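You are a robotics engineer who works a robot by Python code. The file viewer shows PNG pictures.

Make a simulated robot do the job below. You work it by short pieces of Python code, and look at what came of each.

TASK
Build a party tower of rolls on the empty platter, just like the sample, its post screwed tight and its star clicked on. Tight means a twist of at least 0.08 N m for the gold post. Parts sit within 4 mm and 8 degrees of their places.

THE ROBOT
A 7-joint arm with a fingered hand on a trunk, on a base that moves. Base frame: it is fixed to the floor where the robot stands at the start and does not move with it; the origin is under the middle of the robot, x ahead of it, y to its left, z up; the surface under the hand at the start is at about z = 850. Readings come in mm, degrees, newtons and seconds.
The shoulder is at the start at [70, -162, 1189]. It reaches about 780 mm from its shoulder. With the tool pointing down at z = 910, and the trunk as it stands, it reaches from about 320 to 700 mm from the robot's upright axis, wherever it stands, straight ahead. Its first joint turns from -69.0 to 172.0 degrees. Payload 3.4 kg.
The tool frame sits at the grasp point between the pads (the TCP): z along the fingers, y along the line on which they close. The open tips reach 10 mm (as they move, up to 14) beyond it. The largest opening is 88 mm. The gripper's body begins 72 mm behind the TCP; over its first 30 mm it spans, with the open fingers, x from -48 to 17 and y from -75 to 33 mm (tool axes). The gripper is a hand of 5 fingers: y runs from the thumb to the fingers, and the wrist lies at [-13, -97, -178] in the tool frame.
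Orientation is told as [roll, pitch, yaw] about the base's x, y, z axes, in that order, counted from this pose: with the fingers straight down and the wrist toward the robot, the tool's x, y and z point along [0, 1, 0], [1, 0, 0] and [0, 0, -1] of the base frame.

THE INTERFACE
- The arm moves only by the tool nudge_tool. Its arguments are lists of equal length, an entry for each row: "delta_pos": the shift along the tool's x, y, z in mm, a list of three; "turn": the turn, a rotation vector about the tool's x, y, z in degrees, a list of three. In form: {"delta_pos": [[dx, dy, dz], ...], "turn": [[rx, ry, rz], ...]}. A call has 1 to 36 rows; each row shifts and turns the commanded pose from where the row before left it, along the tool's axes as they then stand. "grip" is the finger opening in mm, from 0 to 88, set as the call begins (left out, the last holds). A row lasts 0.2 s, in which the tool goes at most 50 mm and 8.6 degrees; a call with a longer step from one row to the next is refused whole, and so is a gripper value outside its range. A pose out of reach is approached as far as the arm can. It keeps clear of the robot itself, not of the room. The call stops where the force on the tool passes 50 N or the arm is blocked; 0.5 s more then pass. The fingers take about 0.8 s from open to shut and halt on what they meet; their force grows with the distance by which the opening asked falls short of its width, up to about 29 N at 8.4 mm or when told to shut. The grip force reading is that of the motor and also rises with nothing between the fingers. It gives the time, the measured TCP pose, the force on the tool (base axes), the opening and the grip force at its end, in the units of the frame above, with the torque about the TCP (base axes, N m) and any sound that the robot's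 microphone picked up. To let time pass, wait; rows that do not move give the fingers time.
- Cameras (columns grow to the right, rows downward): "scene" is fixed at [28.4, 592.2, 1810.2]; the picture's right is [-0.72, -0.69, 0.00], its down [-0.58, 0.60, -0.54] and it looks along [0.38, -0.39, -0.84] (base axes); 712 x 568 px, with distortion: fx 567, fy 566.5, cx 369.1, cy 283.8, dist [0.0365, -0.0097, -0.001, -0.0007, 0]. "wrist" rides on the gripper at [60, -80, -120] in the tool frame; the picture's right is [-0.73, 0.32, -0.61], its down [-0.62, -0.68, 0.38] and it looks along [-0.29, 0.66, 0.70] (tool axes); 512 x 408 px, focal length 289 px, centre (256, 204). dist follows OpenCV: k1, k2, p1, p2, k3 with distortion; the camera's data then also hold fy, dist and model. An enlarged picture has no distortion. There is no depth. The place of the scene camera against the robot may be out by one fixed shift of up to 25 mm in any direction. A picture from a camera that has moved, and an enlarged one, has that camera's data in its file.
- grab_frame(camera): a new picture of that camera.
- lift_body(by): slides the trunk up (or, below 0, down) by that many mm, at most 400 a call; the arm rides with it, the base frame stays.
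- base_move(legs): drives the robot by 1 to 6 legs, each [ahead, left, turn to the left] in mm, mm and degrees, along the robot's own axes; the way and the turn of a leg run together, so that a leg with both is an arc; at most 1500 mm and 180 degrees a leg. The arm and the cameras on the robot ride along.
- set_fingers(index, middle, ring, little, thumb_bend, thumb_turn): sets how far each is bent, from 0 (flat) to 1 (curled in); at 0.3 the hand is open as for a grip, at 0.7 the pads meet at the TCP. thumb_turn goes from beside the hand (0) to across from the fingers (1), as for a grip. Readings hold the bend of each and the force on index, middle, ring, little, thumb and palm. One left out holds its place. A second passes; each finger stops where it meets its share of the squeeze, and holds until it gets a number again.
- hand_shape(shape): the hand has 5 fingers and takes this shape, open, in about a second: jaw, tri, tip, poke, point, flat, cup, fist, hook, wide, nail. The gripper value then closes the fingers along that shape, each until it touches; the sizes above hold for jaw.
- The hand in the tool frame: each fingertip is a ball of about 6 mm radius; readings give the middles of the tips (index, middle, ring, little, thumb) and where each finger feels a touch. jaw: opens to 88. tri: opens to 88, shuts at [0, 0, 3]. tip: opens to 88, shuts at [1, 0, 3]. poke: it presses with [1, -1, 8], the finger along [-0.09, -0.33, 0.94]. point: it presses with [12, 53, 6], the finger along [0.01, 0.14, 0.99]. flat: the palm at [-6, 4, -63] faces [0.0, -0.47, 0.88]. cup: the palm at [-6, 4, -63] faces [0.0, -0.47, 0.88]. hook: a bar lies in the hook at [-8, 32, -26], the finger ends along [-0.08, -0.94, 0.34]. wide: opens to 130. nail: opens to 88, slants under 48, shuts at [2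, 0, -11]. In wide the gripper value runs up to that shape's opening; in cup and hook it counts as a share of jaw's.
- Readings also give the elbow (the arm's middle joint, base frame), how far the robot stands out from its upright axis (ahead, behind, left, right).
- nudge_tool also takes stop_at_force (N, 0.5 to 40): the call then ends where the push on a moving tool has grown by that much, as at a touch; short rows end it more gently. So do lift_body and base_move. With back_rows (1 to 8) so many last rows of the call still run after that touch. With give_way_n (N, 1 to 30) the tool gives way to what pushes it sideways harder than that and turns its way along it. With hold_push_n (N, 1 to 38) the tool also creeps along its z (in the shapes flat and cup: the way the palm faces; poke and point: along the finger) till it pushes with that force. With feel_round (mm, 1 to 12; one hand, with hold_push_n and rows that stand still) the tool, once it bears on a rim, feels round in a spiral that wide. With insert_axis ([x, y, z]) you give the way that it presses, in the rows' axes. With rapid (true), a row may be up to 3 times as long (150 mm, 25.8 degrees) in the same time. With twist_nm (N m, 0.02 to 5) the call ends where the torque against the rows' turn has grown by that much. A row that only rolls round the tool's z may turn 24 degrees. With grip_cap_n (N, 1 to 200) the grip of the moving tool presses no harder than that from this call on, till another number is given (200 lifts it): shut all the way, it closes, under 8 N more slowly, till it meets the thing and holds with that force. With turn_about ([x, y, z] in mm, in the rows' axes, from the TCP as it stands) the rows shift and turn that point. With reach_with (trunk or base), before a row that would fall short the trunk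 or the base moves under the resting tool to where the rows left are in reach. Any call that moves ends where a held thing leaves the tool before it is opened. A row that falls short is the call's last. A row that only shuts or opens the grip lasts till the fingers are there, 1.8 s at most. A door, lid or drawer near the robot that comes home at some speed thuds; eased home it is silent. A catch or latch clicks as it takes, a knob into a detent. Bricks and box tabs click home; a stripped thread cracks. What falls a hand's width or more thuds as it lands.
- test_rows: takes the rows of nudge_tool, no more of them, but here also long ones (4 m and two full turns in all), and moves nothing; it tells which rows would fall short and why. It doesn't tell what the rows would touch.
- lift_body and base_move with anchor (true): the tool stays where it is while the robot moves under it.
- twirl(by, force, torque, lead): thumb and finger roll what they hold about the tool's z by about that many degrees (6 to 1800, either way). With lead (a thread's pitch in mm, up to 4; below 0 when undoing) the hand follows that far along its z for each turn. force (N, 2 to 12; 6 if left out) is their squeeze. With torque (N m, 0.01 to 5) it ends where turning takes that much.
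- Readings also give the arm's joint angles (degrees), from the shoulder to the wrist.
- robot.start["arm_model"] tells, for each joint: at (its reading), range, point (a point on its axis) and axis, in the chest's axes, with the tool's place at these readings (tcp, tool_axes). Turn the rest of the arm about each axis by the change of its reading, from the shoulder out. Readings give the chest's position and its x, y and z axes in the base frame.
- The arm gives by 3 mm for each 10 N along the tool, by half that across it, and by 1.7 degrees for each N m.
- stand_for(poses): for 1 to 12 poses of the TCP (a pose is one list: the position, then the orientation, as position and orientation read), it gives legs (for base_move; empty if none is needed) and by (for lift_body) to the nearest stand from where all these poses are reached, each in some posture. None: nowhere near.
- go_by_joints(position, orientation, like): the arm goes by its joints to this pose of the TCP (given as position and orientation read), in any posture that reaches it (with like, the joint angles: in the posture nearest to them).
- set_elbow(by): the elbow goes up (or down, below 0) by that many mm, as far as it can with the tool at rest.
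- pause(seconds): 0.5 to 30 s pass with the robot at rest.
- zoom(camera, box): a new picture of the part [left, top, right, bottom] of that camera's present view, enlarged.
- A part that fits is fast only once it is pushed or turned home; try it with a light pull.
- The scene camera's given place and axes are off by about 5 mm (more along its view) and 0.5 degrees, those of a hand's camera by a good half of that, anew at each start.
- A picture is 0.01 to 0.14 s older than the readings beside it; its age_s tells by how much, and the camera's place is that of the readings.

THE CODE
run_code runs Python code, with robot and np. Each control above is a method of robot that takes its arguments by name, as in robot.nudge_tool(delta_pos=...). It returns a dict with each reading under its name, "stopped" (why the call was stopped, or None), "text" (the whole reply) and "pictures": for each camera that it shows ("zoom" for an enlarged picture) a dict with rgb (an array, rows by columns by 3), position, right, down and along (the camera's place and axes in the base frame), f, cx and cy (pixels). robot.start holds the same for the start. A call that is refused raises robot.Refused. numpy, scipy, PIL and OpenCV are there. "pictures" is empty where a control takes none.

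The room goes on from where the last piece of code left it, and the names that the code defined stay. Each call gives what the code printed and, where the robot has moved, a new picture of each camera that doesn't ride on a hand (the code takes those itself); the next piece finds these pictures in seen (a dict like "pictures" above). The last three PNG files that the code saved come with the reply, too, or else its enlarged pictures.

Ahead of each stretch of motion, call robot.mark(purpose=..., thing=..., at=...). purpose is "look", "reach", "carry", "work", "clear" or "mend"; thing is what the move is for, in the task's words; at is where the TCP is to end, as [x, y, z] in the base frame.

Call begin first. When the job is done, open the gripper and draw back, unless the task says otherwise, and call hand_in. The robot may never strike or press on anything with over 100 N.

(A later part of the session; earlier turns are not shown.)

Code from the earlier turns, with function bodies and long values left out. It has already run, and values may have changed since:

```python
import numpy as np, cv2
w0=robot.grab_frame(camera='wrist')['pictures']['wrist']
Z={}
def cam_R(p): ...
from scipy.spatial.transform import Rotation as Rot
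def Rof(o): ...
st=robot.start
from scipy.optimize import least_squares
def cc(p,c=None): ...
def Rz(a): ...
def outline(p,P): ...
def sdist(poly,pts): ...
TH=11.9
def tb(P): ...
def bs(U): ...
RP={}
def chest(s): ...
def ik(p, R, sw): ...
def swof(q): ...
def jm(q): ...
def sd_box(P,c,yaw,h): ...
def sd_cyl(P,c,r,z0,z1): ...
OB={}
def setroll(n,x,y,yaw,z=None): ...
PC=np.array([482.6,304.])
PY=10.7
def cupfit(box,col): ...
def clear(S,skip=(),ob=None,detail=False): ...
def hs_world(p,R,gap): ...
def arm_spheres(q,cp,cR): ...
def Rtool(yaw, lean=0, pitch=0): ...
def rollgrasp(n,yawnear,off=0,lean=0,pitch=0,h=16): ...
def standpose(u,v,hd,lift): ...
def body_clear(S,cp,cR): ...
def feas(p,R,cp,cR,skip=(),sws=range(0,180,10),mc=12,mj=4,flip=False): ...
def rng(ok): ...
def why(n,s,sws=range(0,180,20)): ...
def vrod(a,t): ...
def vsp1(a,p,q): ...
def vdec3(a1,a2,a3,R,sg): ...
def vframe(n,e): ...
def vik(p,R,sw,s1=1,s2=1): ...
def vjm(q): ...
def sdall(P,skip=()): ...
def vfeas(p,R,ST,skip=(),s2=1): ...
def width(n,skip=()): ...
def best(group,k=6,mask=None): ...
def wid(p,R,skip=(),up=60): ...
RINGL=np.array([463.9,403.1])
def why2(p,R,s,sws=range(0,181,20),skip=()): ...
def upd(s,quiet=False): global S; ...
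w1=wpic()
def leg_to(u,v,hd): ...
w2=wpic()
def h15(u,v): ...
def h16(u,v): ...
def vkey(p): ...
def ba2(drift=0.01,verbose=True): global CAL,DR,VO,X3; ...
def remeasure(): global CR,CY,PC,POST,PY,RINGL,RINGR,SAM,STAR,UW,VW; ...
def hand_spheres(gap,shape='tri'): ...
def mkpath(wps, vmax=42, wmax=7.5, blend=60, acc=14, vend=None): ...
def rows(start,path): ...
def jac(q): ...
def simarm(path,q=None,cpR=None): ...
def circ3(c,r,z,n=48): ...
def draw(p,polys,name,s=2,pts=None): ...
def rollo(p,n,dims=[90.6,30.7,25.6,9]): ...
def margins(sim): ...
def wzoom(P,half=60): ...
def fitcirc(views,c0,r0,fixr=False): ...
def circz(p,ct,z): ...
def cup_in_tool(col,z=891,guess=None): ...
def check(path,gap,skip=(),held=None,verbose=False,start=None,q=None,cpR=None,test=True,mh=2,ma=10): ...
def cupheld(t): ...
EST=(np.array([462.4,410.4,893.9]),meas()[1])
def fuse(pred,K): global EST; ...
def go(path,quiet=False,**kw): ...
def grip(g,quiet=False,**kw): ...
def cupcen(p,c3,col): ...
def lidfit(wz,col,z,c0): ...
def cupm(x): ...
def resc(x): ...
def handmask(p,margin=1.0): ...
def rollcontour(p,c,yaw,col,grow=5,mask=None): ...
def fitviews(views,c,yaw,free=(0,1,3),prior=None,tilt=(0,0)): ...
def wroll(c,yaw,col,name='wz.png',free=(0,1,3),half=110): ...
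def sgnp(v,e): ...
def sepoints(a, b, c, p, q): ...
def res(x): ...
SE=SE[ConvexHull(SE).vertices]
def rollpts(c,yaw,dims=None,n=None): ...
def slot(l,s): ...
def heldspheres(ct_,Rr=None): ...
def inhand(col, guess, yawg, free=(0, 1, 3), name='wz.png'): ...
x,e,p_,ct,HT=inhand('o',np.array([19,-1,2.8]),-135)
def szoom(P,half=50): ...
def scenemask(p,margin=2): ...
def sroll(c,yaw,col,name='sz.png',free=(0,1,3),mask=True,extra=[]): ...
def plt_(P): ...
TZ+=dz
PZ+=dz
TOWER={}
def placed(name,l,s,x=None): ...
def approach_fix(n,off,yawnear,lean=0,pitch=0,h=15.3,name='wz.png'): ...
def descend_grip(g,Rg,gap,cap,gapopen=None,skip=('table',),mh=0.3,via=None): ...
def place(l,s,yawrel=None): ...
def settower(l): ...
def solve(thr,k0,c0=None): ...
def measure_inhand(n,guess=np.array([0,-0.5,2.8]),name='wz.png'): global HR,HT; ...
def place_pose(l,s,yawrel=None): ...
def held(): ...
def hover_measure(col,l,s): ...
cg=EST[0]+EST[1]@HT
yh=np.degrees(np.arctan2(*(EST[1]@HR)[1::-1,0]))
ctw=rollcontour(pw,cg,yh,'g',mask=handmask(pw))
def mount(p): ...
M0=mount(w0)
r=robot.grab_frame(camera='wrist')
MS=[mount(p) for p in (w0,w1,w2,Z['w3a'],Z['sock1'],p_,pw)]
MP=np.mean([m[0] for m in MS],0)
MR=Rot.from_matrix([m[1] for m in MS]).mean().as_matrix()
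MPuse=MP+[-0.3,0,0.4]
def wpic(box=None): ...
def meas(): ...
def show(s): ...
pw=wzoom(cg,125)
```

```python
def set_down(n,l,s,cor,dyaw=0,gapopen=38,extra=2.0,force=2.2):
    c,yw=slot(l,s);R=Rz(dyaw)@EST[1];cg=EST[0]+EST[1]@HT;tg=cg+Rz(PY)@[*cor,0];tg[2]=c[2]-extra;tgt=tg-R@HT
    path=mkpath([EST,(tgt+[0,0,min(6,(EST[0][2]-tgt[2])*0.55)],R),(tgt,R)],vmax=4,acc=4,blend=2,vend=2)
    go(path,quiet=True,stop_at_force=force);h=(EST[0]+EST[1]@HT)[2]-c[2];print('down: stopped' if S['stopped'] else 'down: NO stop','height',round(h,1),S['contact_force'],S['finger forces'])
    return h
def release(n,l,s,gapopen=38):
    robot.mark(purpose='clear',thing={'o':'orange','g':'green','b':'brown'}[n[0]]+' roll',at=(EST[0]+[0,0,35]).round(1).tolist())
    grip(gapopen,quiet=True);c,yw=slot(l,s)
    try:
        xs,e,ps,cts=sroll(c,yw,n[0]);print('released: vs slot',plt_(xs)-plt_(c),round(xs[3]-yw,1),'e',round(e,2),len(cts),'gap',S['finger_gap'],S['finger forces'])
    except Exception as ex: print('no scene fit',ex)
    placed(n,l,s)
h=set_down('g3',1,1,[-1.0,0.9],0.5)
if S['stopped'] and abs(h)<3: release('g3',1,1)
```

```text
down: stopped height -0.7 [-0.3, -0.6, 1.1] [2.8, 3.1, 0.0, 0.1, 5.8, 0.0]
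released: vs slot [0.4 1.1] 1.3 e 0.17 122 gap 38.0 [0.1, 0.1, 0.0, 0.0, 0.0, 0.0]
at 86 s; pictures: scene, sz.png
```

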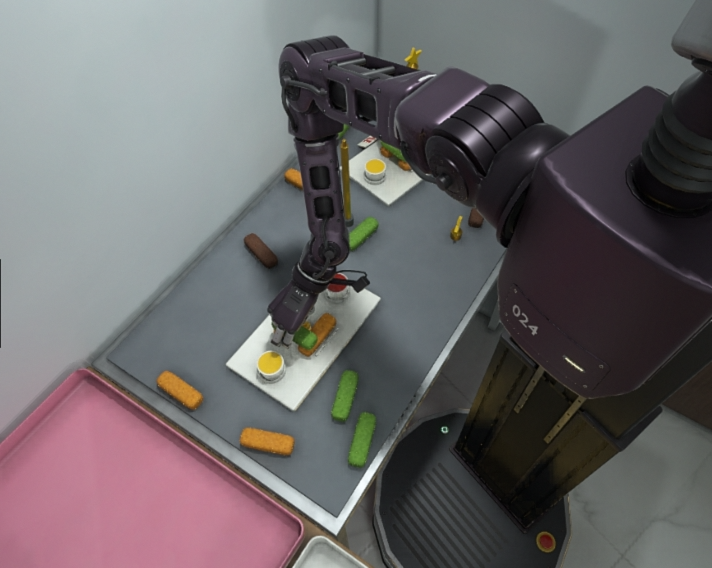

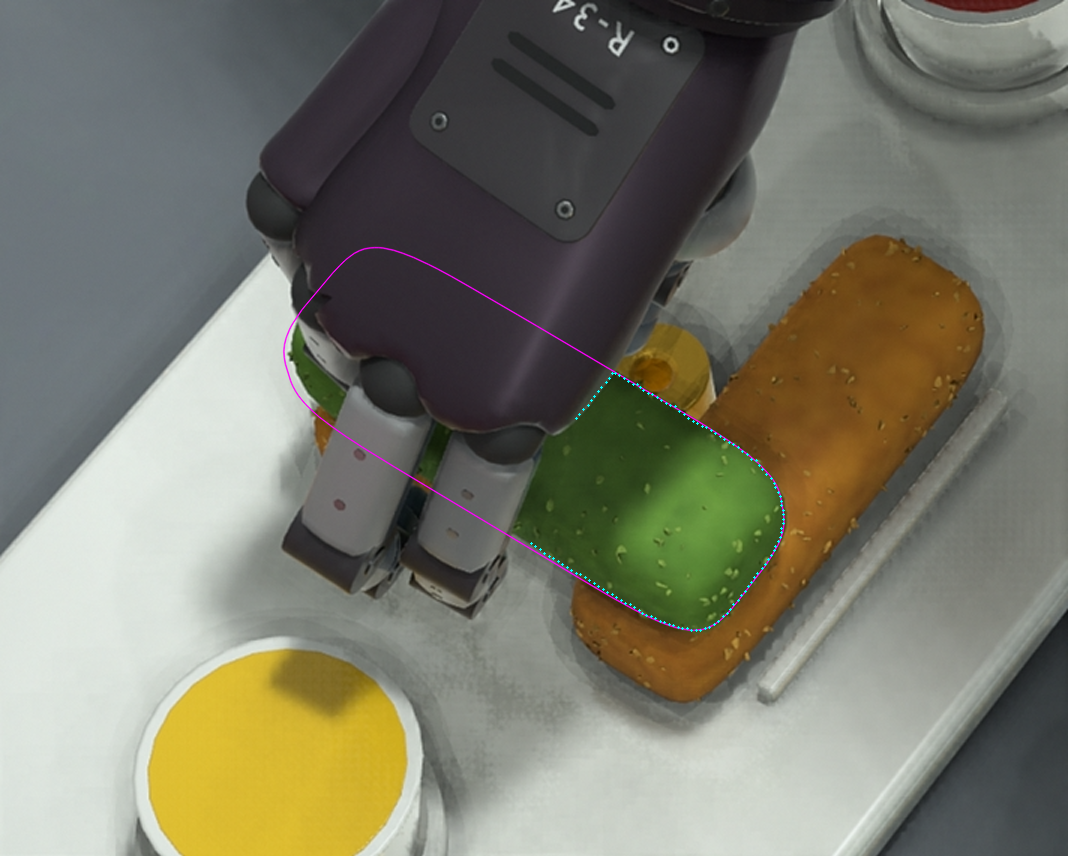

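```python
def lifted(dz): return (EST[0]+[0,0,dz],EST[1])
def seq(wps_list,q=None,cpR=None,gap=38,skip=('table',),**kw):
    q=np.array(S['joint angles'],float) if q is None else q;cpR=chest(S) if cpR is None else cpR
    for w in wps_list:
        p=mkpath(w,blend=35,wmax=7.5);check(p,gap,skip=skip,q=q,cpR=cpR,mh=0.3,**kw);q=simarm(p,q,cpR)[-1][0]
    return q
for nm,yn in(('g5',0),('g5',200)):
    g,Rg=rollgrasp(nm,yn,h=15.3);print(nm,yn)
    c,yw=slot(1,-1);pp=c+[0,0,2.8];Rp=Rtool(PY+90)
    mid=[(bs([440,260,945]),Rtool(TH+(50 if yn==0 else 150)))]
    q=seq([[EST,lifted(35)]+mid+[(g+[0,0,30],Rg),(g,Rg)],[(g,Rg),(g+[0,0,35],Rg)]+mid+[(pp+[0,0,35],Rp),(pp,Rp)]],skip=('table','g5'))
    for ln in(0,-10):
        g,Rg=rollgrasp('b1',73,0,ln,h=15.3);print(' b1',ln);seq([[(pp,Rp),(pp+[0,0,35],Rp),(g+[0,0,40],Rg),(g,Rg)]],q=q)
why2(*rollgrasp('b1',73),chest(S),range(-40,181,20))
```

```text
g5 0
14 rows; hand (3.9, 'T1+1', 9, 0) arm (140.1, 'post', 4, 10) held  ikerr 0.2 margins [ 0. 21.] q end [-24.  37. -40. 109. -27. -77. 112.] sw 123
14 rows; hand (9.1, 'T1+1', 15, 13) arm (99.8, 'post', 0, 13) held  ikerr 0.2 margins [ 0. 17.] q end [ -43.   77.  -36.   93. -102.  -24.  163.] sw 15
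 b1 0
10 rows; hand (3.2, 'b1', 9, 9) arm (44.9, 'post', 0, 9) held  ikerr 15.0 margins [3. 7.] q end [-49.  75. -25.  63. -93. -22. 169.] sw 18
   NOT OK
 b1 -10
10 rows; hand (3.2, 'b1', 9, 9) arm (65.0, 'post', 0, 8) held  ikerr 15.0 margins [1. 4.] q end [-62.  85. -27.  65. -78. -30. 171.] sw 2
   NOT OK
g5 200
19 rows; hand (3.9, 'T1+1', 9, 0) arm (121.2, 'T1+1', 0, 18) held  ikerr 15.0 margins [0. 1.] q end [  58.   48. -146.   89. -164.  -14.  170.] sw 17
   NOT OK
19 rows; hand (9.1, 'T1+1', 15, 18) arm (111.2, 'post', 0, 18) held  ikerr 15.0 margins [0. 1.] q end [  43.   78. -140.   93.  -84.  -44.  161.] sw -11
   NOT OK
 b1 0
10 rows; hand (3.2, 'b1', 9, 9) arm (46.5, 'post', 0, 9) held  ikerr 15.0 margins [0. 5.] q end [-25.  77. -58.  62. -86. -29. 172.] sw 7
   NOT OK
 b1 -10
10 rows; hand (3.2, 'b1', 9, 9) arm (74.7, 'post', 0, 8) held  ikerr 15.0 margins [0. 3.] q end [-63.  86. -27.  65. -77. -31. 171.] sw 0
   NOT OK
  out of reach 586.6206801218284
at 86 s; pictures: none, as the robot has not moved
```

```python
g,Rg=rollgrasp('g5',0,h=15.3)
for mid in [(440,260,935,55),(450,262,930,70),(430,270,925,45)]:
    path=mkpath([EST,lifted(28),(bs(mid[:3]),Rtool(TH+mid[3],4)),(g+[0,0,27],Rg)],blend=25,wmax=6.5,vmax=34)
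    full=path+mkpath([path[-1],(g,Rg)],vmax=14);ok=check(full,38,skip=('table',),mh=0.5);print(ok);print(np.array([q for q,e in simarm(full)]).round().astype(int).tolist())
```

```text
17 rows; hand (3.2, 'g5', 9, 16) arm (142.6, 'post', 4, 11) held  ikerr 0.2 margins [ 0. 23.] q end [-25.  36. -38. 109. -28. -76. 110.] sw 125
True
[[-11, 80, -68, 104, -57, -33, 115], [-11, 82, -68, 108, -53, -35, 114], [-11, 81, -68, 112, -46, -40, 111], [-11, 78, -68, 115, -40, -46, 109], [-11, 76, -68, 117, -35, -51, 108], [-11, 73, -67, 119, -32, -57, 109], [-11, 69, -67, 121, -29, -63, 110], [-11, 66, -66, 121, -27, -68, 111], [-11, 62, -64, 121, -25, -73, 113], [-11, 59, -63, 120, -24, -77, 116], [-11, 55, -62, 119, -22, -81, 118], [-21, 46, -47, 117, -24, -81, 112], [-25, 40, -39, 116, -26, -81, 109], [-26, 38, -37, 116, -27, -81, 108], [-26, 37, -37, 113, -27, -79, 109], [-25, 36, -38, 111, -27, -78, 109], [-25, 36, -38, 109, -28, -76, 110]]
17 rows; hand (3.2, 'g5', 9, 16) arm (142.2, 'post', 4, 11) held  ikerr 0.2 margins [ 0. 25.] q end [-25.  36. -38. 109. -28. -77. 111.] sw 125
True
[[-11, 80, -68, 104, -57, -33, 115], [-11, 82, -68, 108, -53, -35, 113], [-10, 80, -68, 112, -45, -40, 109], [-10, 76, -68, 115, -39, -45, 107], [-10, 73, -68, 117, -34, -51, 107], [-10, 70, -67, 118, -32, -56, 108], [-11, 67, -66, 119, -30, -61, 110], [-11, 64, -65, 119, -28, -66, 112], [-11, 61, -64, 118, -26, -71, 114], [-12, 57, -63, 118, -24, -75, 116], [-12, 54, -61, 117, -23, -80, 118], [-19, 47, -49, 117, -24, -81, 114], [-25, 41, -41, 116, -26, -81, 110], [-26, 38, -37, 116, -26, -81, 109], [-26, 38, -38, 113, -27, -80, 109], [-25, 37, -38, 111, -27, -78, 110], [-25, 36, -38, 109, -28, -77, 111]]
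17 rows; hand (3.2, 'g5', 9, 16) arm (141.2, 'post', 4, 10) held  ikerr 0.3 margins [ 0. 24.] q end [-25.  36. -39. 109. -28. -77. 111.] sw 124
True
[[-11, 80, -68, 104, -57, -33, 115], [-11, 82, -68, 108, -53, -35, 114], [-11, 81, -68, 111, -46, -40, 110], [-11, 78, -68, 114, -40, -46, 109], [-10, 75, -67, 116, -35, -51, 108], [-10, 72, -67, 117, -31, -57, 108], [-10, 69, -66, 119, -28, -63, 109], [-10, 65, -65, 120, -25, -68, 110], [-10, 61, -64, 120, -23, -73, 112], [-11, 58, -63, 119, -22, -78, 114], [-15, 53, -56, 118, -23, -80, 114], [-21, 46, -46, 117, -24, -81, 112], [-25, 41, -40, 116, -26, -81, 109], [-26, 38, -37, 116, -26, -81, 109], [-26, 38, -38, 113, -27, -80, 109], [-25, 37, -38, 111, -27, -78, 110], [-25, 36, -39, 109, -28, -77, 111]]
at 86 s; pictures: scene
```

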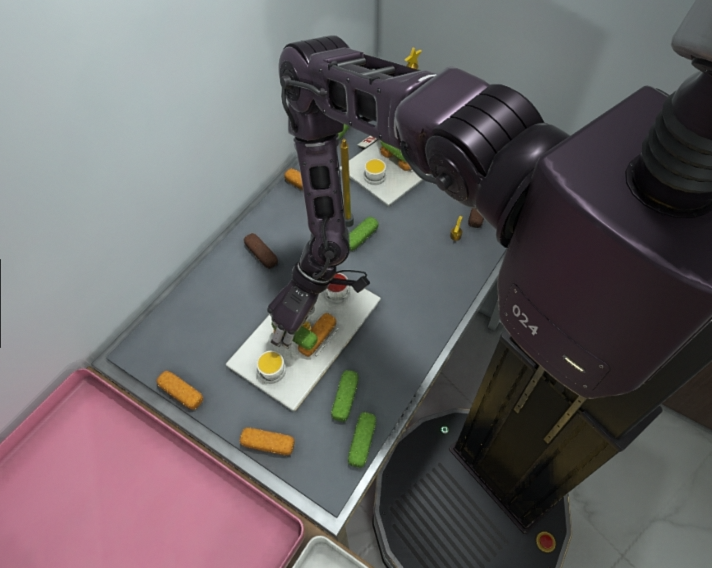

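```python
def reach_grip(n,path,yawnear,off=0,lean=0,pitch=0,cap=6,gap=25,mh=0.5,h=15.3,gapnow=None):
    g,Rg=rollgrasp(n,yawnear,off,lean,pitch,h)
    if not check(path+mkpath([path[-1],(g,Rg)],vmax=14),S['finger_gap'] if gapnow is None else gapnow,skip=('table',),mh=mh): return False
    robot.mark(purpose='reach',thing={'o':'orange','g':'green','b':'brown'}[n[0]]+' roll',at=g.round(1).tolist())
    go(path,**({} if gapnow is None else dict(grip=gapnow)))
    if S['stopped'] or np.linalg.norm(EST[0]-path[-1][0])>5: return False
    return finish_grip(n,yawnear,off,lean,pitch,cap,gap,h)
def finish_grip(n,yawnear,off=0,lean=0,pitch=0,cap=6,gap=25,h=15.3):
    g,Rg,d,e=approach_fix(n,off,yawnear,lean,pitch,h)
    if not(e<0.5 and np.linalg.norm(d)<4.5): return False
    d=d*0.8;g=g+d;setroll(n,*(np.array(RP[n])+[d[0],d[1],0]))
    if not descend_grip(g,Rg,gap,cap): return False
    measure_inhand(n,(OB[n][1]-EST[0])@EST[1]*[1,0,1]+[0,-.5,0]);OB.pop(n);return True
Rh=rollgrasp('g5',0,0,0,8)[1]
path=mkpath([EST,lifted(28),(bs([445,262,932]),Rtool(TH+58,4,3)),(g+[0,0,30],Rh)],blend=25,wmax=7,vmax=34)
print(reach_grip('g5',path,0))
c,yw=slot(1,1);xs,e,ps,cts=sroll(c,yw,'g');print('placed',plt_(xs)-plt_(c),round(xs[3]-yw,1),e)
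```

```text
16 rows; hand (3.2, 'g5', 9, 15) arm (139.8, 'post', 4, 9) held  ikerr 0.3 margins [ 1. 25.] q end [-28.  32. -32. 109. -30. -74. 106.] sw 131
t 89.1 stop  | pos [332.8, 351.7, 906.3] tb [398.2 275.5 906.3] ori [0.0, -8.0, 31.3] | F [0.5, 0.4, -0.3] gap 38.2 ff [0.0, 0.1, 0.1] False | q [-30, 31, -35, 114, -40, -81, 107] sw 149 cz 1427.1
   err [-0.9 -1.4  0.7] [0.03, 0.05, 0.1]
wrist sees g5 off by (tool) [-0.4 -0.6 -0.1] yaw -0.2 e 0.34 172
4 rows; hand (3.3, 'g5', 9, 2) arm (164.7, 'g5', 0, 3) held  ikerr 0.2 margins [ 1. 31.] q end [-28.  33. -33. 109. -29. -74. 106.] sw 130
t 91.5 stop  | pos [334.6, 353.8, 877.3] tb [400.4 277.2 877.3] ori [0.1, -0.2, 31.3] | F [0.0, -0.3, -0.6] gap 30.4 ff [2.2, 2.1, 4.3] False | q [-30, 28, -27, 109, -32, -72, 100] sw 139 cz 1427.6
    mean force [0.06, -0.19, 0.08]
    touch [[7.6, 15.5, 3.1], [-7.2, 14.6, 2.5], None, None, [0.6, -15.9, 2.3]]
in hand [-1.6  0.   3.3] yaw 0.3 e 0.25 103
True
placed [0.1 0.4] -0.2 0.2882564340517262
at 91 s; pictures: scene, wz.png, sz.png
```

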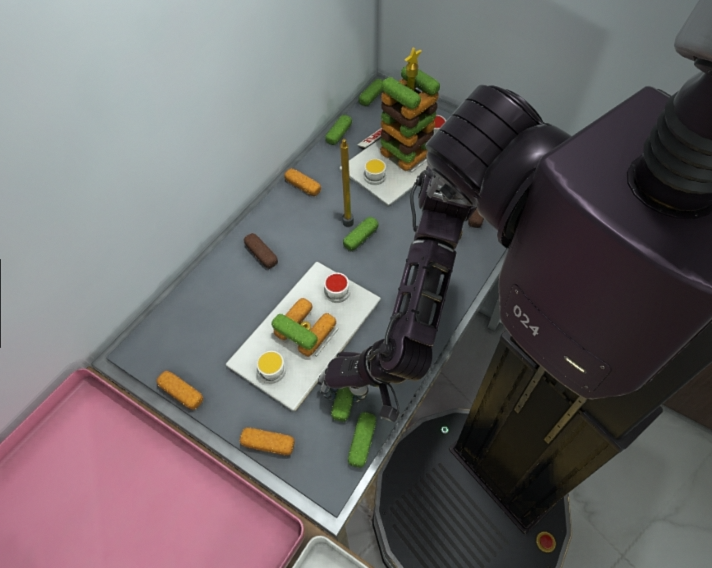

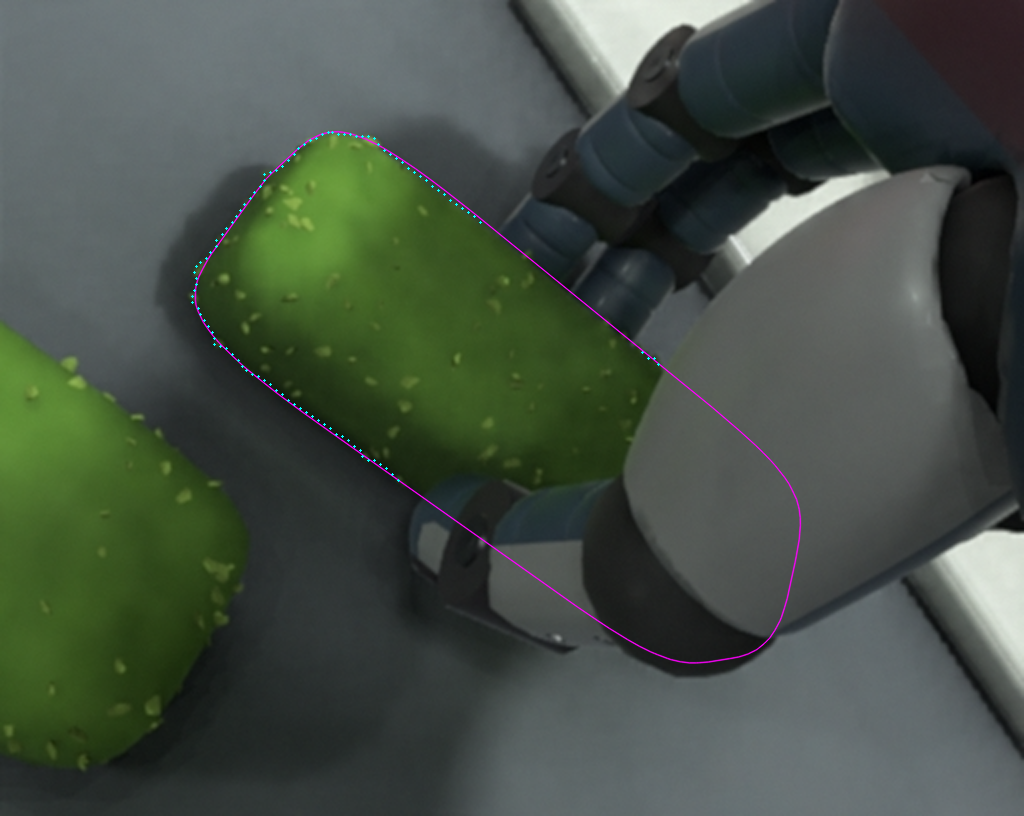

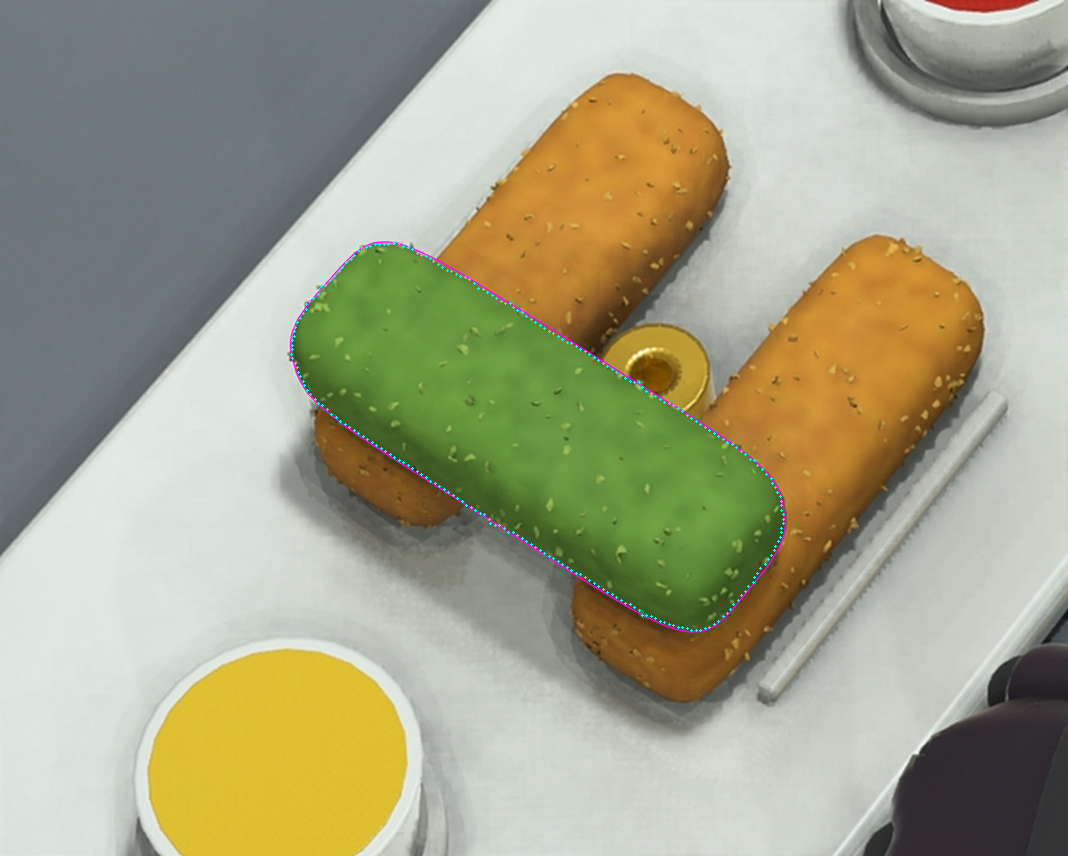

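```python
def carry(n,l,s,wps,hov=9,yawrel=None,vmax=36,wmax=7.5,blend=28,mh=0.5):
    pp,Rp=place_pose(l,s,yawrel)
    path=mkpath([EST]+wps(pp,Rp)+[(pp+[0,0,hov],Rp)],vmax=vmax,wmax=wmax,acc=8,blend=blend)
    if not check(path+[(pp+[0,0,1],Rp)],29,skip=('table',),held=held(),mh=mh): return None
    robot.mark(purpose='carry',thing={'o':'orange','g':'green','b':'brown'}[n[0]]+' roll',at=pp.round(1).tolist())
    go(path)
    if S['stopped'] or np.linalg.norm(EST[0]-path[-1][0])>5: return None
    return hover_measure(n[0],l,s)
r=carry('g5',1,-1,lambda pp,Rp:[(EST[0]+[0,0,22],Rz(6)@EST[1]),(bs([430,235,925]),Rtool(TH+48)),(pp+bs([-20,0,36]),Rz(-6)@Rp),(pp+[0,0,28],Rp)],wmax=7)
```

```text
16 rows; hand (9.1, 'T1+1', 14, 8) arm (99.0, 'post', 0, 15) held [(1.3, 'T0+1', 0, 15), (9.3, 'T0+1', 0, 14)] ikerr 0.3 margins [ 1. 11.] q end [ -52.   74.  -24.   93. -107.  -20.  165.] sw 20
t 95.0 stop  | pos [484.8, 283.4, 921.2] tb [532.8 177.3 921.2] ori [0.2, -0.2, 100.1] | F [-0.5, 0.1, -0.9] gap 29.0 ff [2.3, 2.2, 4.5] False | q [-51, 77, -28, 96, -99, -23, 160] sw 16 cz 1426.3
    touch [[7.4, 14.3, 2.5], [-7.2, 14.6, 3.1], None, None, [-0.7, -15.5, 1.9]]
   err [-1.3  0.3 -1.5] [0.06, 0.18, -0.0]
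vs slot: kin [-0.8, 0.3, -0.0] wrist [0.0, 0.1, -1.1] 0.24 102 tilt 4.1 scene [1.2, 2.0, 1.3] 0.2 105 height 8.1
at 95 s; pictures: scene, wz.png, sz.png
```

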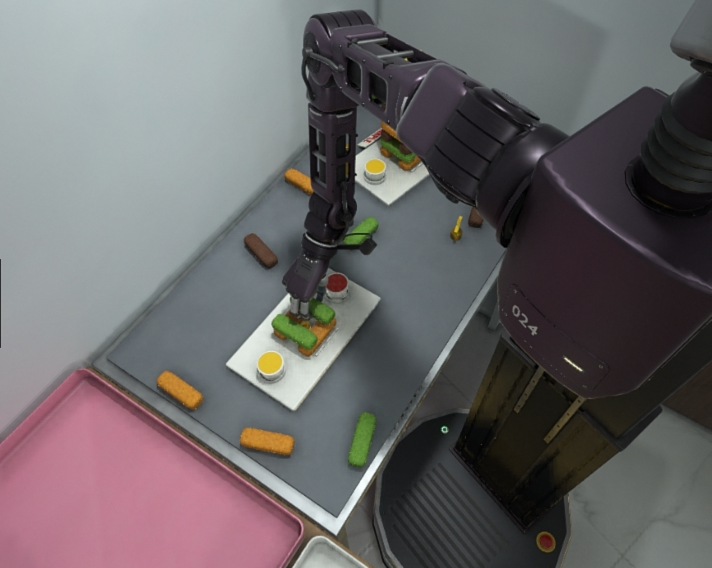

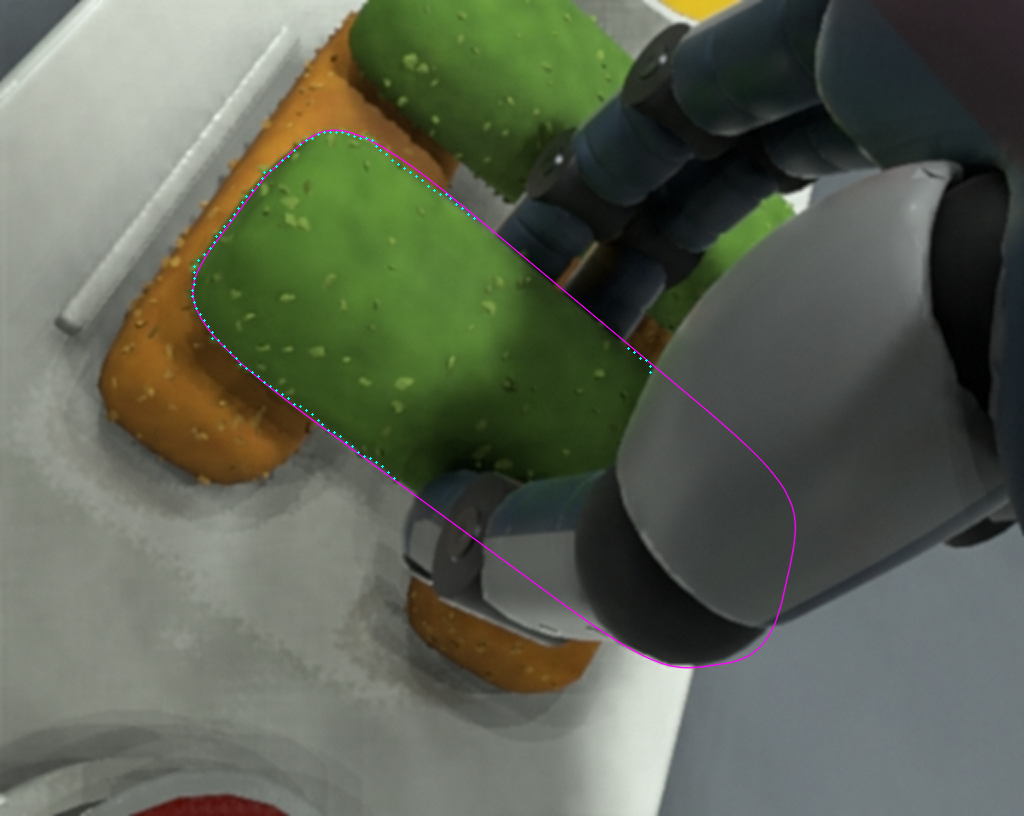

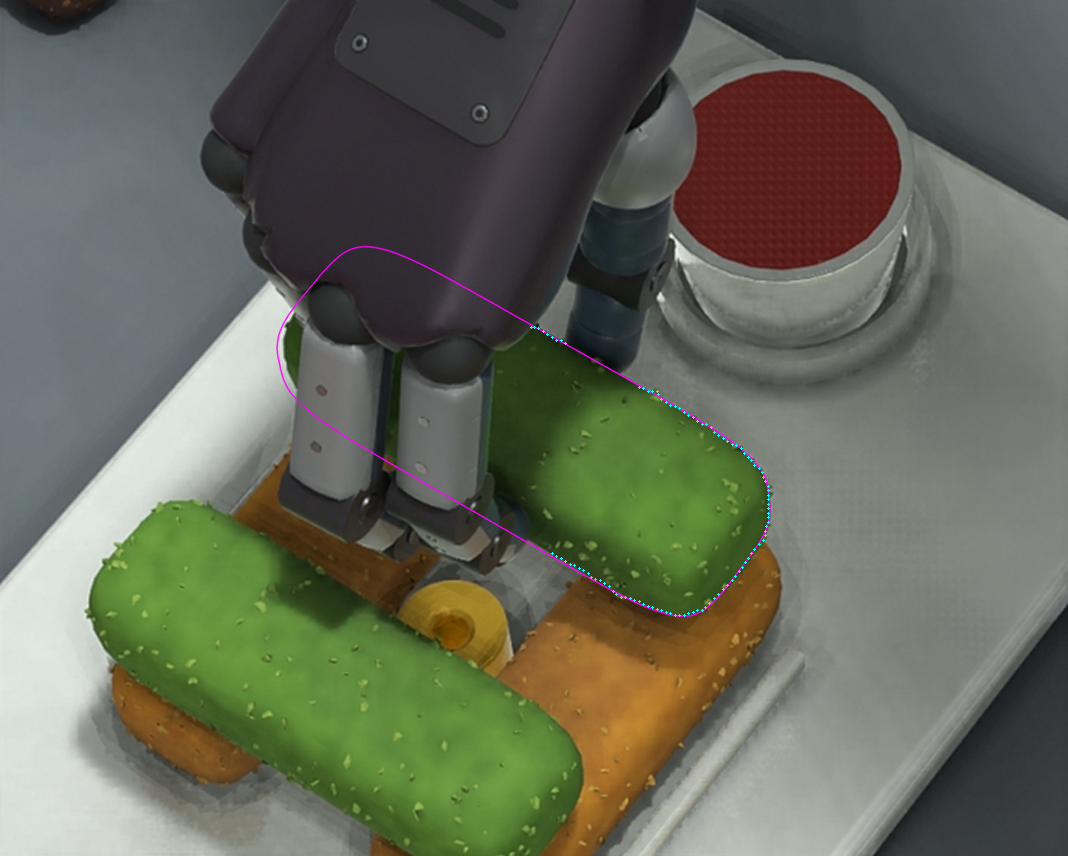

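```python
def fitviews(views,c,yaw,free=(0,1,3),prior=None,tilt=(0,0)):
    x0=np.array([*c,yaw,*tilt],float);free=list(free);nb=0 if 2 in free else 1
    def model(x): return (SE@(Rz(x[3])@Rot.from_euler('xy',x[4:6],degrees=True).as_matrix()).T)+x[:3]
    def res(y):
        x=x0.copy();x[free]=y[:len(free)];P=model(x);r=[];b=y[-1] if nb else 0
        for p,ct in views:
            q=cc(p);r.append(sdist(outline(q,P),ct)*((x[:3]-q['position'])@q['along'])/q['f']-b)
        return np.r_[np.concatenate(r),[b*0.3]*8]
    s=least_squares(res,np.r_[x0[free],np.zeros(nb)],loss='soft_l1',f_scale=0.7);s=least_squares(res,s.x,loss='cauchy',f_scale=0.4)
    x=x0.copy();x[free]=s.x[:len(free)];return x,float(np.median(np.abs(s.fun[:-8]))),model(x)
k_,w_,s_=hover_measure('g',1,-1)
def auto_place(n,l,s,r,ws=0.75):
    k_,w_,s_=r;d=ws*s_+(1-ws)*w_
    if np.abs(s_[:2]-w_[:2]).max()>3.5 or np.abs(d[:2]).max()>4: print('cameras disagree');return False
    h=set_down(n,l,s,-d[:2],-(0.3*s_[2]+0.2*w_[2]) if abs(s_[2])<4 else 0)
    if S['stopped'] and abs(h)<3.2: release(n,l,s);return True
    return False
print(auto_place('g5',1,-1,(k_,w_,s_)))
```

```text
vs slot: kin [-0.8, 0.3, -0.0] wrist [-0.4, 0.1, -0.7] 0.14 103 tilt -0.6 scene [0.9, 1.7, 0.9] 0.11 105 height 8.1
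down: stopped height -0.2 [-0.5, -0.3, 0.5] [2.2, 2.4, 0.0, 0.0, 4.7, 0.0]
released: vs slot [ 1.4 -0.5] 0.0 e 0.1 114 gap 37.6 [0.1, 0.1, 0.0, 0.1, 0.0, 0.0]
True
at 98 s; pictures: scene, wz.png, sz.png
```

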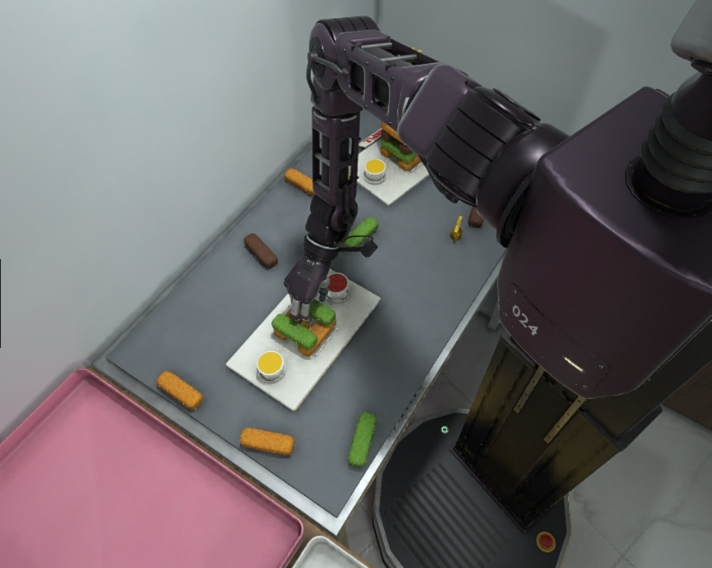

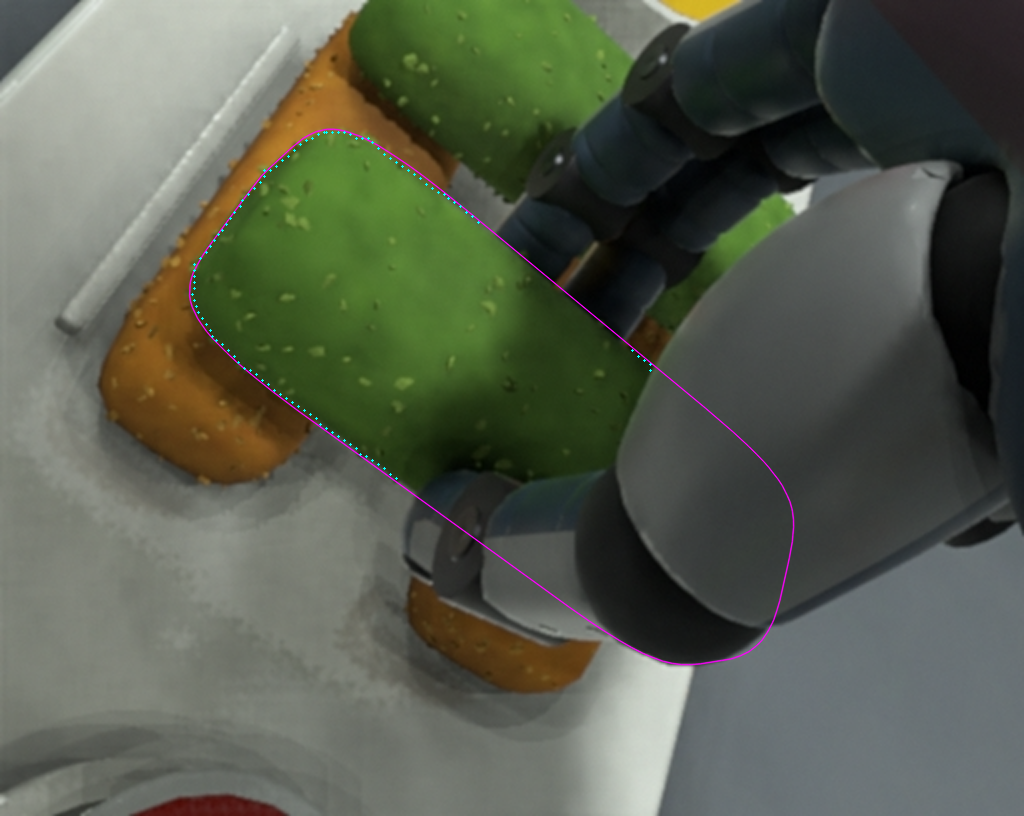

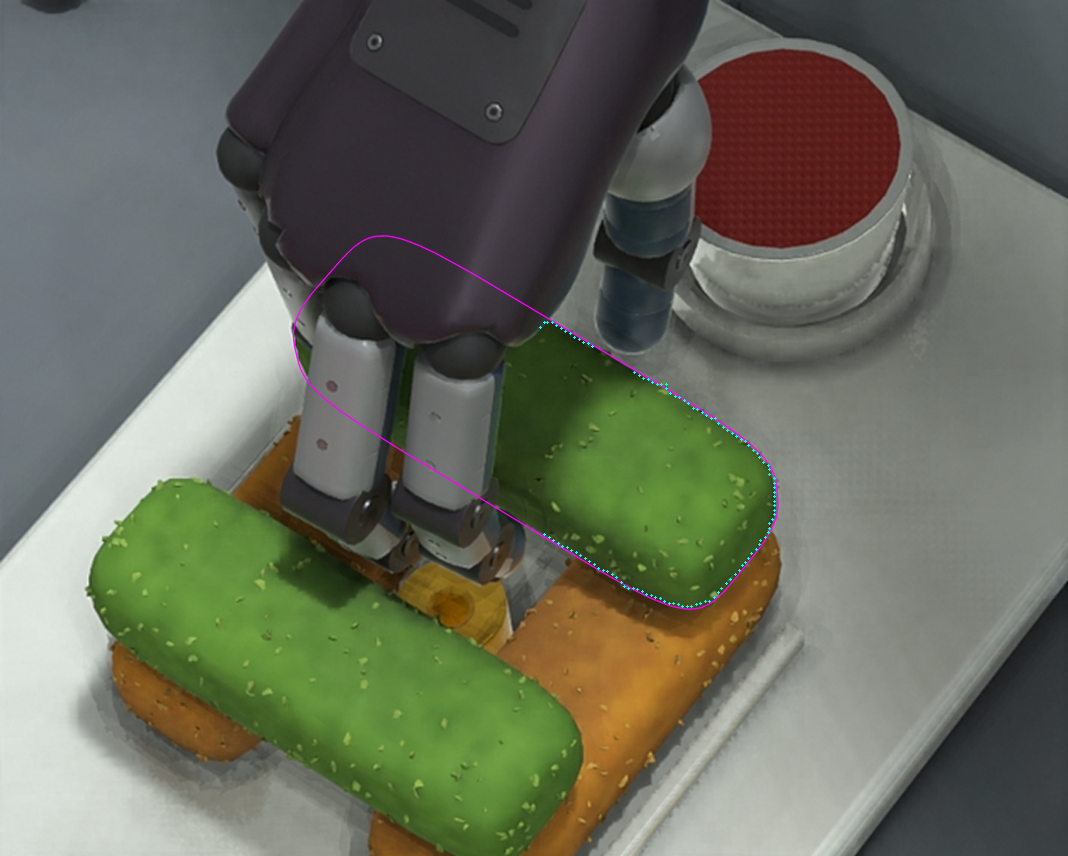

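```python
cp,cR=chest(S)
for ln,dn in((0,45),(6,30),(0,60)):
    g,Rg=rollgrasp('b1',73,0,ln,h=15.3);print(ln,dn)
    p1=mkpath([EST,lifted(38),(g+[0,0,30+dn],Rg)],blend=30);check(p1,38,skip=('table',),mh=0.5);q=simarm(p1)[-1][0]
    low=(cp-[0,0,dn],cR);p2=mkpath([(g+[0,0,30],Rg),(g,Rg)],vmax=14);check(p2,38,skip=('table',),q=q,cpR=low,mh=0.5)
    why2(g,Rg,low,range(-40,101,20))
```

```text
0 45
9 rows; hand (2.6, 'T1-1', 14, 0) arm (77.6, 'post', 0, 8) held  ikerr 15.0 margins [0. 6.] q end [-59.  84. -25.  78. -87. -29. 172.] sw 8
test: would fall short: row 4, 5, 6, 7, 8, 9 (row 4: joint 7 at its end (1 is at the shoulder); short by 17.0 mm and 1.0 degrees; another posture of the arm reaches the last pose; with reach_with the robot looks for a place from which the rows are in reach)
   NOT OK
3 rows; hand (3.2, 'b1', 9, 2) arm (45.0, 'post', 0, 2) held  ikerr 15.0 margins [0. 3.] q end [-63.  84. -22.  71. -85. -31. 172.] sw 5
   NOT OK
   -40.0 [  24.   66. -150.   38.  -87.  -63. -138.] jm -3 (54.0, 'post', 0) body 281
   -20.0 [  13.   70. -121.   38. -107.  -56. -137.] jm 25 (50.6, 'post', 0) body 278
   0.0 [  -4.   71.  -86.   38. -128.  -49. -133.] jm 32 (46.5, 'post', 0) body 272
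   20.0 [ -20.   69.  -51.   38. -151.  -45. -126.] jm 13 (42.1, 'post', 0) body 263
   40.0 [ -29.   64.  -24.   38. -177.  -43. -117.] jm -13 (34.6, 'post', 1) body 252
   60.0 [ -32.   59.   -2.   38.  157.  -44. -107.] jm 7 (28.0, 'post', 1) body 239
   80.0 [-31.  53.  16.  38. 133. -48. -99.] jm 31 (24.3, 'post', 1) body 225
   100.0 [-27.  47.  32.  38. 111. -54. -94.] jm 27 (24.6, 'post', 1) body 212
6 30
9 rows; hand (2.6, 'T1-1', 14, 0) arm (65.4, 'post', 0, 8) held  ikerr 15.0 margins [0. 8.] q end [-45.  81. -37.  73. -90. -29. 172.] sw 10
test: would fall short: row 5, 6, 7, 8, 9 (row 5: joint 7 at its end (1 is at the shoulder); short by 35.0 mm and 3.0 degrees; another posture of the arm reaches the last pose; with reach_with the robot looks for a place from which the rows are in reach)
   NOT OK
3 rows; hand (3.2, 'b1', 9, 2) arm (44.9, 'post', 0, 2) held  ikerr 15.0 margins [ 0. 29.] q end [-24.  79. -61.  67. -88. -31. 172.] sw 7
   NOT OK
   -40.0 [  26.   65. -152.   43.  -80.  -59. -149.] jm -5 (52.1, 'post', 0) body 282
   -20.0 [  15.   70. -122.   43.  -98.  -51. -150.] jm 22 (47.7, 'post', 0) body 279
   0.0 [  -4.   71.  -85.   43. -119.  -44. -146.] jm 26 (42.6, 'post', 0) body 272
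   20.0 [ -22.   69.  -50.   43. -143.  -38. -138.] jm 21 (37.4, 'post', 0) body 261
   40.0 [ -32.   63.  -22.   43. -171.  -35. -126.] jm -7 (32.7, 'post', 0) body 247
   60.0 [ -34.   57.   -1.   43.  159.  -36. -113.] jm 5 (28.4, 'post', 1) body 232
   80.0 [ -33.   50.   17.   43.  132.  -40. -102.] jm 32 (25.2, 'post', 1) body 215
   100.0 [-29.  44.  33.  43. 110. -47. -96.] jm 34 (26.5, 'post', 1) body 199
0 60
9 rows; hand (2.6, 'T1-1', 14, 0) arm (91.3, 'post', 0, 5) held  ikerr 15.0 margins [1. 5.] q end [  54.   92. -142.   82.  -83.  -32.  171.] sw 3
test: would fall short: row 4, 5, 6, 7, 8, 9 (row 4: joint 7 at its end (1 is at the shoulder); short by 13.0 mm and 1.0 degrees; another posture of the arm reaches the last pose; with reach_with the robot looks for a place from which the rows are in reach)
   NOT OK
3 rows; hand (3.2, 'b1', 9, 2) arm (61.3, 'post', 0, 0) held  ikerr 15.0 margins [1. 1.] q end [  51.   85. -146.   78.  -76.  -38.  171.] sw -6
   NOT OK
   -40.0 [  33.   68. -159.   45.  -86.  -63. -141.] jm -12 (56.4, 'post', 0) body 291
   -20.0 [  20.   74. -128.   45. -105.  -55. -140.] jm 19 (52.1, 'post', 0) body 288
   0.0 [  -5.   76.  -84.   45. -126.  -48. -136.] jm 33 (47.0, 'post', 0) body 280
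   20.0 [ -28.   73.  -44.   45. -150.  -43. -127.] jm 14 (41.5, 'post', 1) body 269
   40.0 [ -38.   67.  -16.   45. -177.  -40. -116.] jm -13 (31.0, 'post', 1) body 256
   60.0 [ -40.   60.    4.   45.  155.  -42. -103.] jm 9 (22.4, 'post', 1) body 241
   80.0 [-37.  53.  21.  45. 130. -47. -94.] jm 29 (17.6, 'post', 1) body 225
   100.0 [-32.  47.  36.  45. 109. -54. -89.] jm 27 (18.2, 'post', 1) body 209
at 98 s; pictures: scene
```

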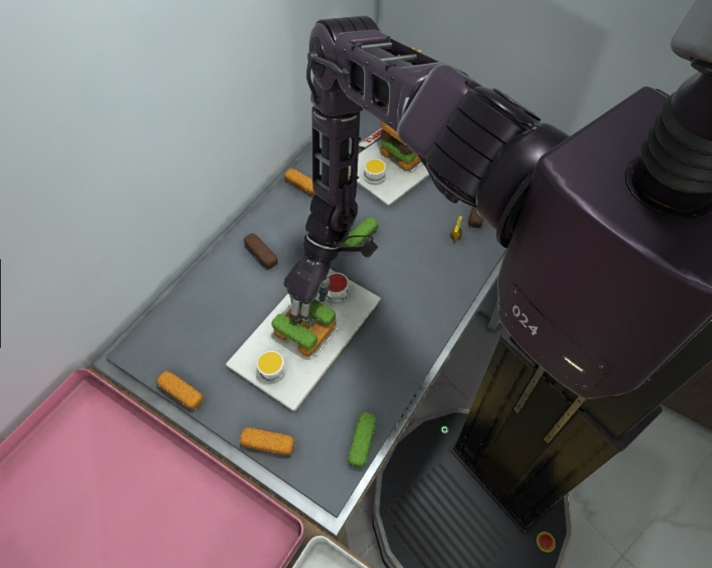

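```python
x_,y_,a_=RP['b1'];ye=a_-180;print(ye-TH)
g=np.array([x_,y_,TZ+15.0]);Rg=Rtool(ye)
path=mkpath([EST,lifted(36),(bs([640,130,935]),Rtool(TH+25)),(g+[0,0,30],Rg)],blend=30)
ok=check(path,38,skip=('table',),mh=0.5);q=simarm(path)[-1][0]
p2=mkpath([path[-1],(g,Rg)],vmax=14);check(p2,104,skip=('table',),q=q,cpR=chest(S),mh=0.5);q=simarm(p2,q)[-1][0]
c,yw=slot(2,1);pp=c+[0,0,2.5];Rp=Rtool(PY+90)
p3=mkpath([(g,Rg),(g+[0,0,40],Rg),(bs([640,160,960]),Rtool(TH+40)),(pp+[0,0,30],Rp),(pp,Rp)],blend=30);check(p3,92,skip=('table','b1'),q=q,cpR=chest(S),mh=0.5)
print(np.array([q for q,e in simarm(p3,q)])[::2].round().astype(int).tolist())
```

```text
-17.202388515805744
18 rows; hand (2.8, 'T1-1', 14, 0) arm (101.0, 'post', 0, 7) held  ikerr 0.2 margins [ 4. 14.] q end [-31.  71. -29.  75.  17. -39. 135.] sw 40
3 rows; hand (6.5, 'b1', 14, 2) arm (107.8, 'post', 1, 2) held  ikerr 0.0 margins [37. 39.] q end [-25.  64. -31.  66.  15. -37. 130.] sw 46
19 rows; hand (10.3, 'T1+1', 14, 18) arm (110.1, 'post', 1, 0) held  ikerr 0.3 margins [0. 6.] q end [ -54.   80.  -20.   95. -108.  -18.  172.] sw 24
[[-27, 67, -30, 69, 16, -38, 132], [-38, 75, -27, 81, 11, -39, 140], [-46, 79, -25, 88, -5, -37, 148], [-54, 83, -23, 93, -22, -37, 156], [-60, 88, -23, 97, -38, -38, 163], [-62, 91, -25, 99, -52, -40, 166], [-63, 92, -25, 100, -65, -38, 165], [-63, 93, -25, 101, -77, -35, 164], [-62, 92, -22, 100, -91, -30, 165], [-54, 80, -20, 95, -108, -18, 172]]
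at 98 s; pictures: scene
```

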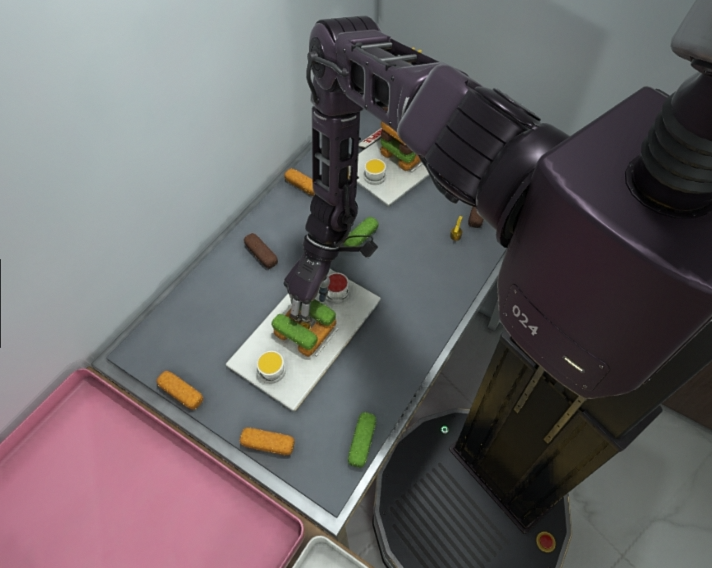

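```python
c,yw=slot(2,-1);pp=c+[0,0,2.5]
p3=mkpath([(g,Rg),(g+[0,0,40],Rg),(bs([620,160,965]),Rtool(TH+35)),(pp+[0,0,30],Rp),(pp,Rp)],blend=30);ok2=check(p3,92,skip=('table','b1'),q=q,cpR=chest(S),mh=0.5)
if ok and ok2:
    robot.mark(purpose='reach',thing='brown roll',at=g.round(1).tolist())
    go(path)
    upd(robot.set_fingers(index=0.215,middle=0.21,thumb_bend=0.21));print(S['fingertips'],S['bend'])
    c=OB['b1'][1];x,e,p_,ct=wroll(c,OB['b1'][2],'b',half=125);print((x[:3]-c)@EST[1],x[3]-OB['b1'][2],e,len(ct),(x[:3]-EST[0])@EST[1])
    c,yw=slot(1,-1);xs,e,ps,cts=sroll(c,yw,'g');print('placed',plt_(xs)-plt_(c),round(xs[3]-yw,1),e)
```

```text
19 rows; hand (10.3, 'T1+1', 14, 18) arm (110.1, 'post', 1, 0) held  ikerr 0.3 margins [ 5. 10.] q end [-54.  79. -23. 105. -77. -21. 137.] sw 20
t 102.0 stop  | pos [688.2, 252.0, 904.7] tb [725.4 104.7 904.7] ori [-0.3, -0.2, -5.3] | F [-0.4, -0.4, -0.2] gap 37.7 ff [0.0, 0.1, 0.0] False | q [-28, 73, -36, 76, 16, -40, 140] sw 35 cz 1426.0
   err [-0.7 -1.1 -1. ] [-0.29, -0.27, -0.09]
t 103.3 stop  | pos [688.2, 252.2, 904.7] tb [725.4 104.9 904.7] ori [-0.2, -0.2, -5.3] | F [-0.1, -0.9, 0.0] gap 71.7 ff [0.0, 0.0, 0.1] False | q [-28, 73, -36, 76, 16, -40, 140] sw 35 cz 1426.0
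    mean force [0.14, -0.03, -0.18]
[[4.9, 39.5, 3.4], [-8.8, 38.9, 4.9], [-20.9, -6.4, -46.9], [-29.8, -7.3, -51.7], [-3.9, -47.9, 1.0]] [0.41, 0.39, 0.95, 0.96, 0.35, 1.0]
[ 0.1 -1.7 -0. ] 0.09921500972447461 0.19751818519596476 207 [ 0.8 -1.5 31.9]
placed [ 1.6 -0.7] -0.4 0.09955321875731803
at 103 s; pictures: scene, wz.png, sz.png
```

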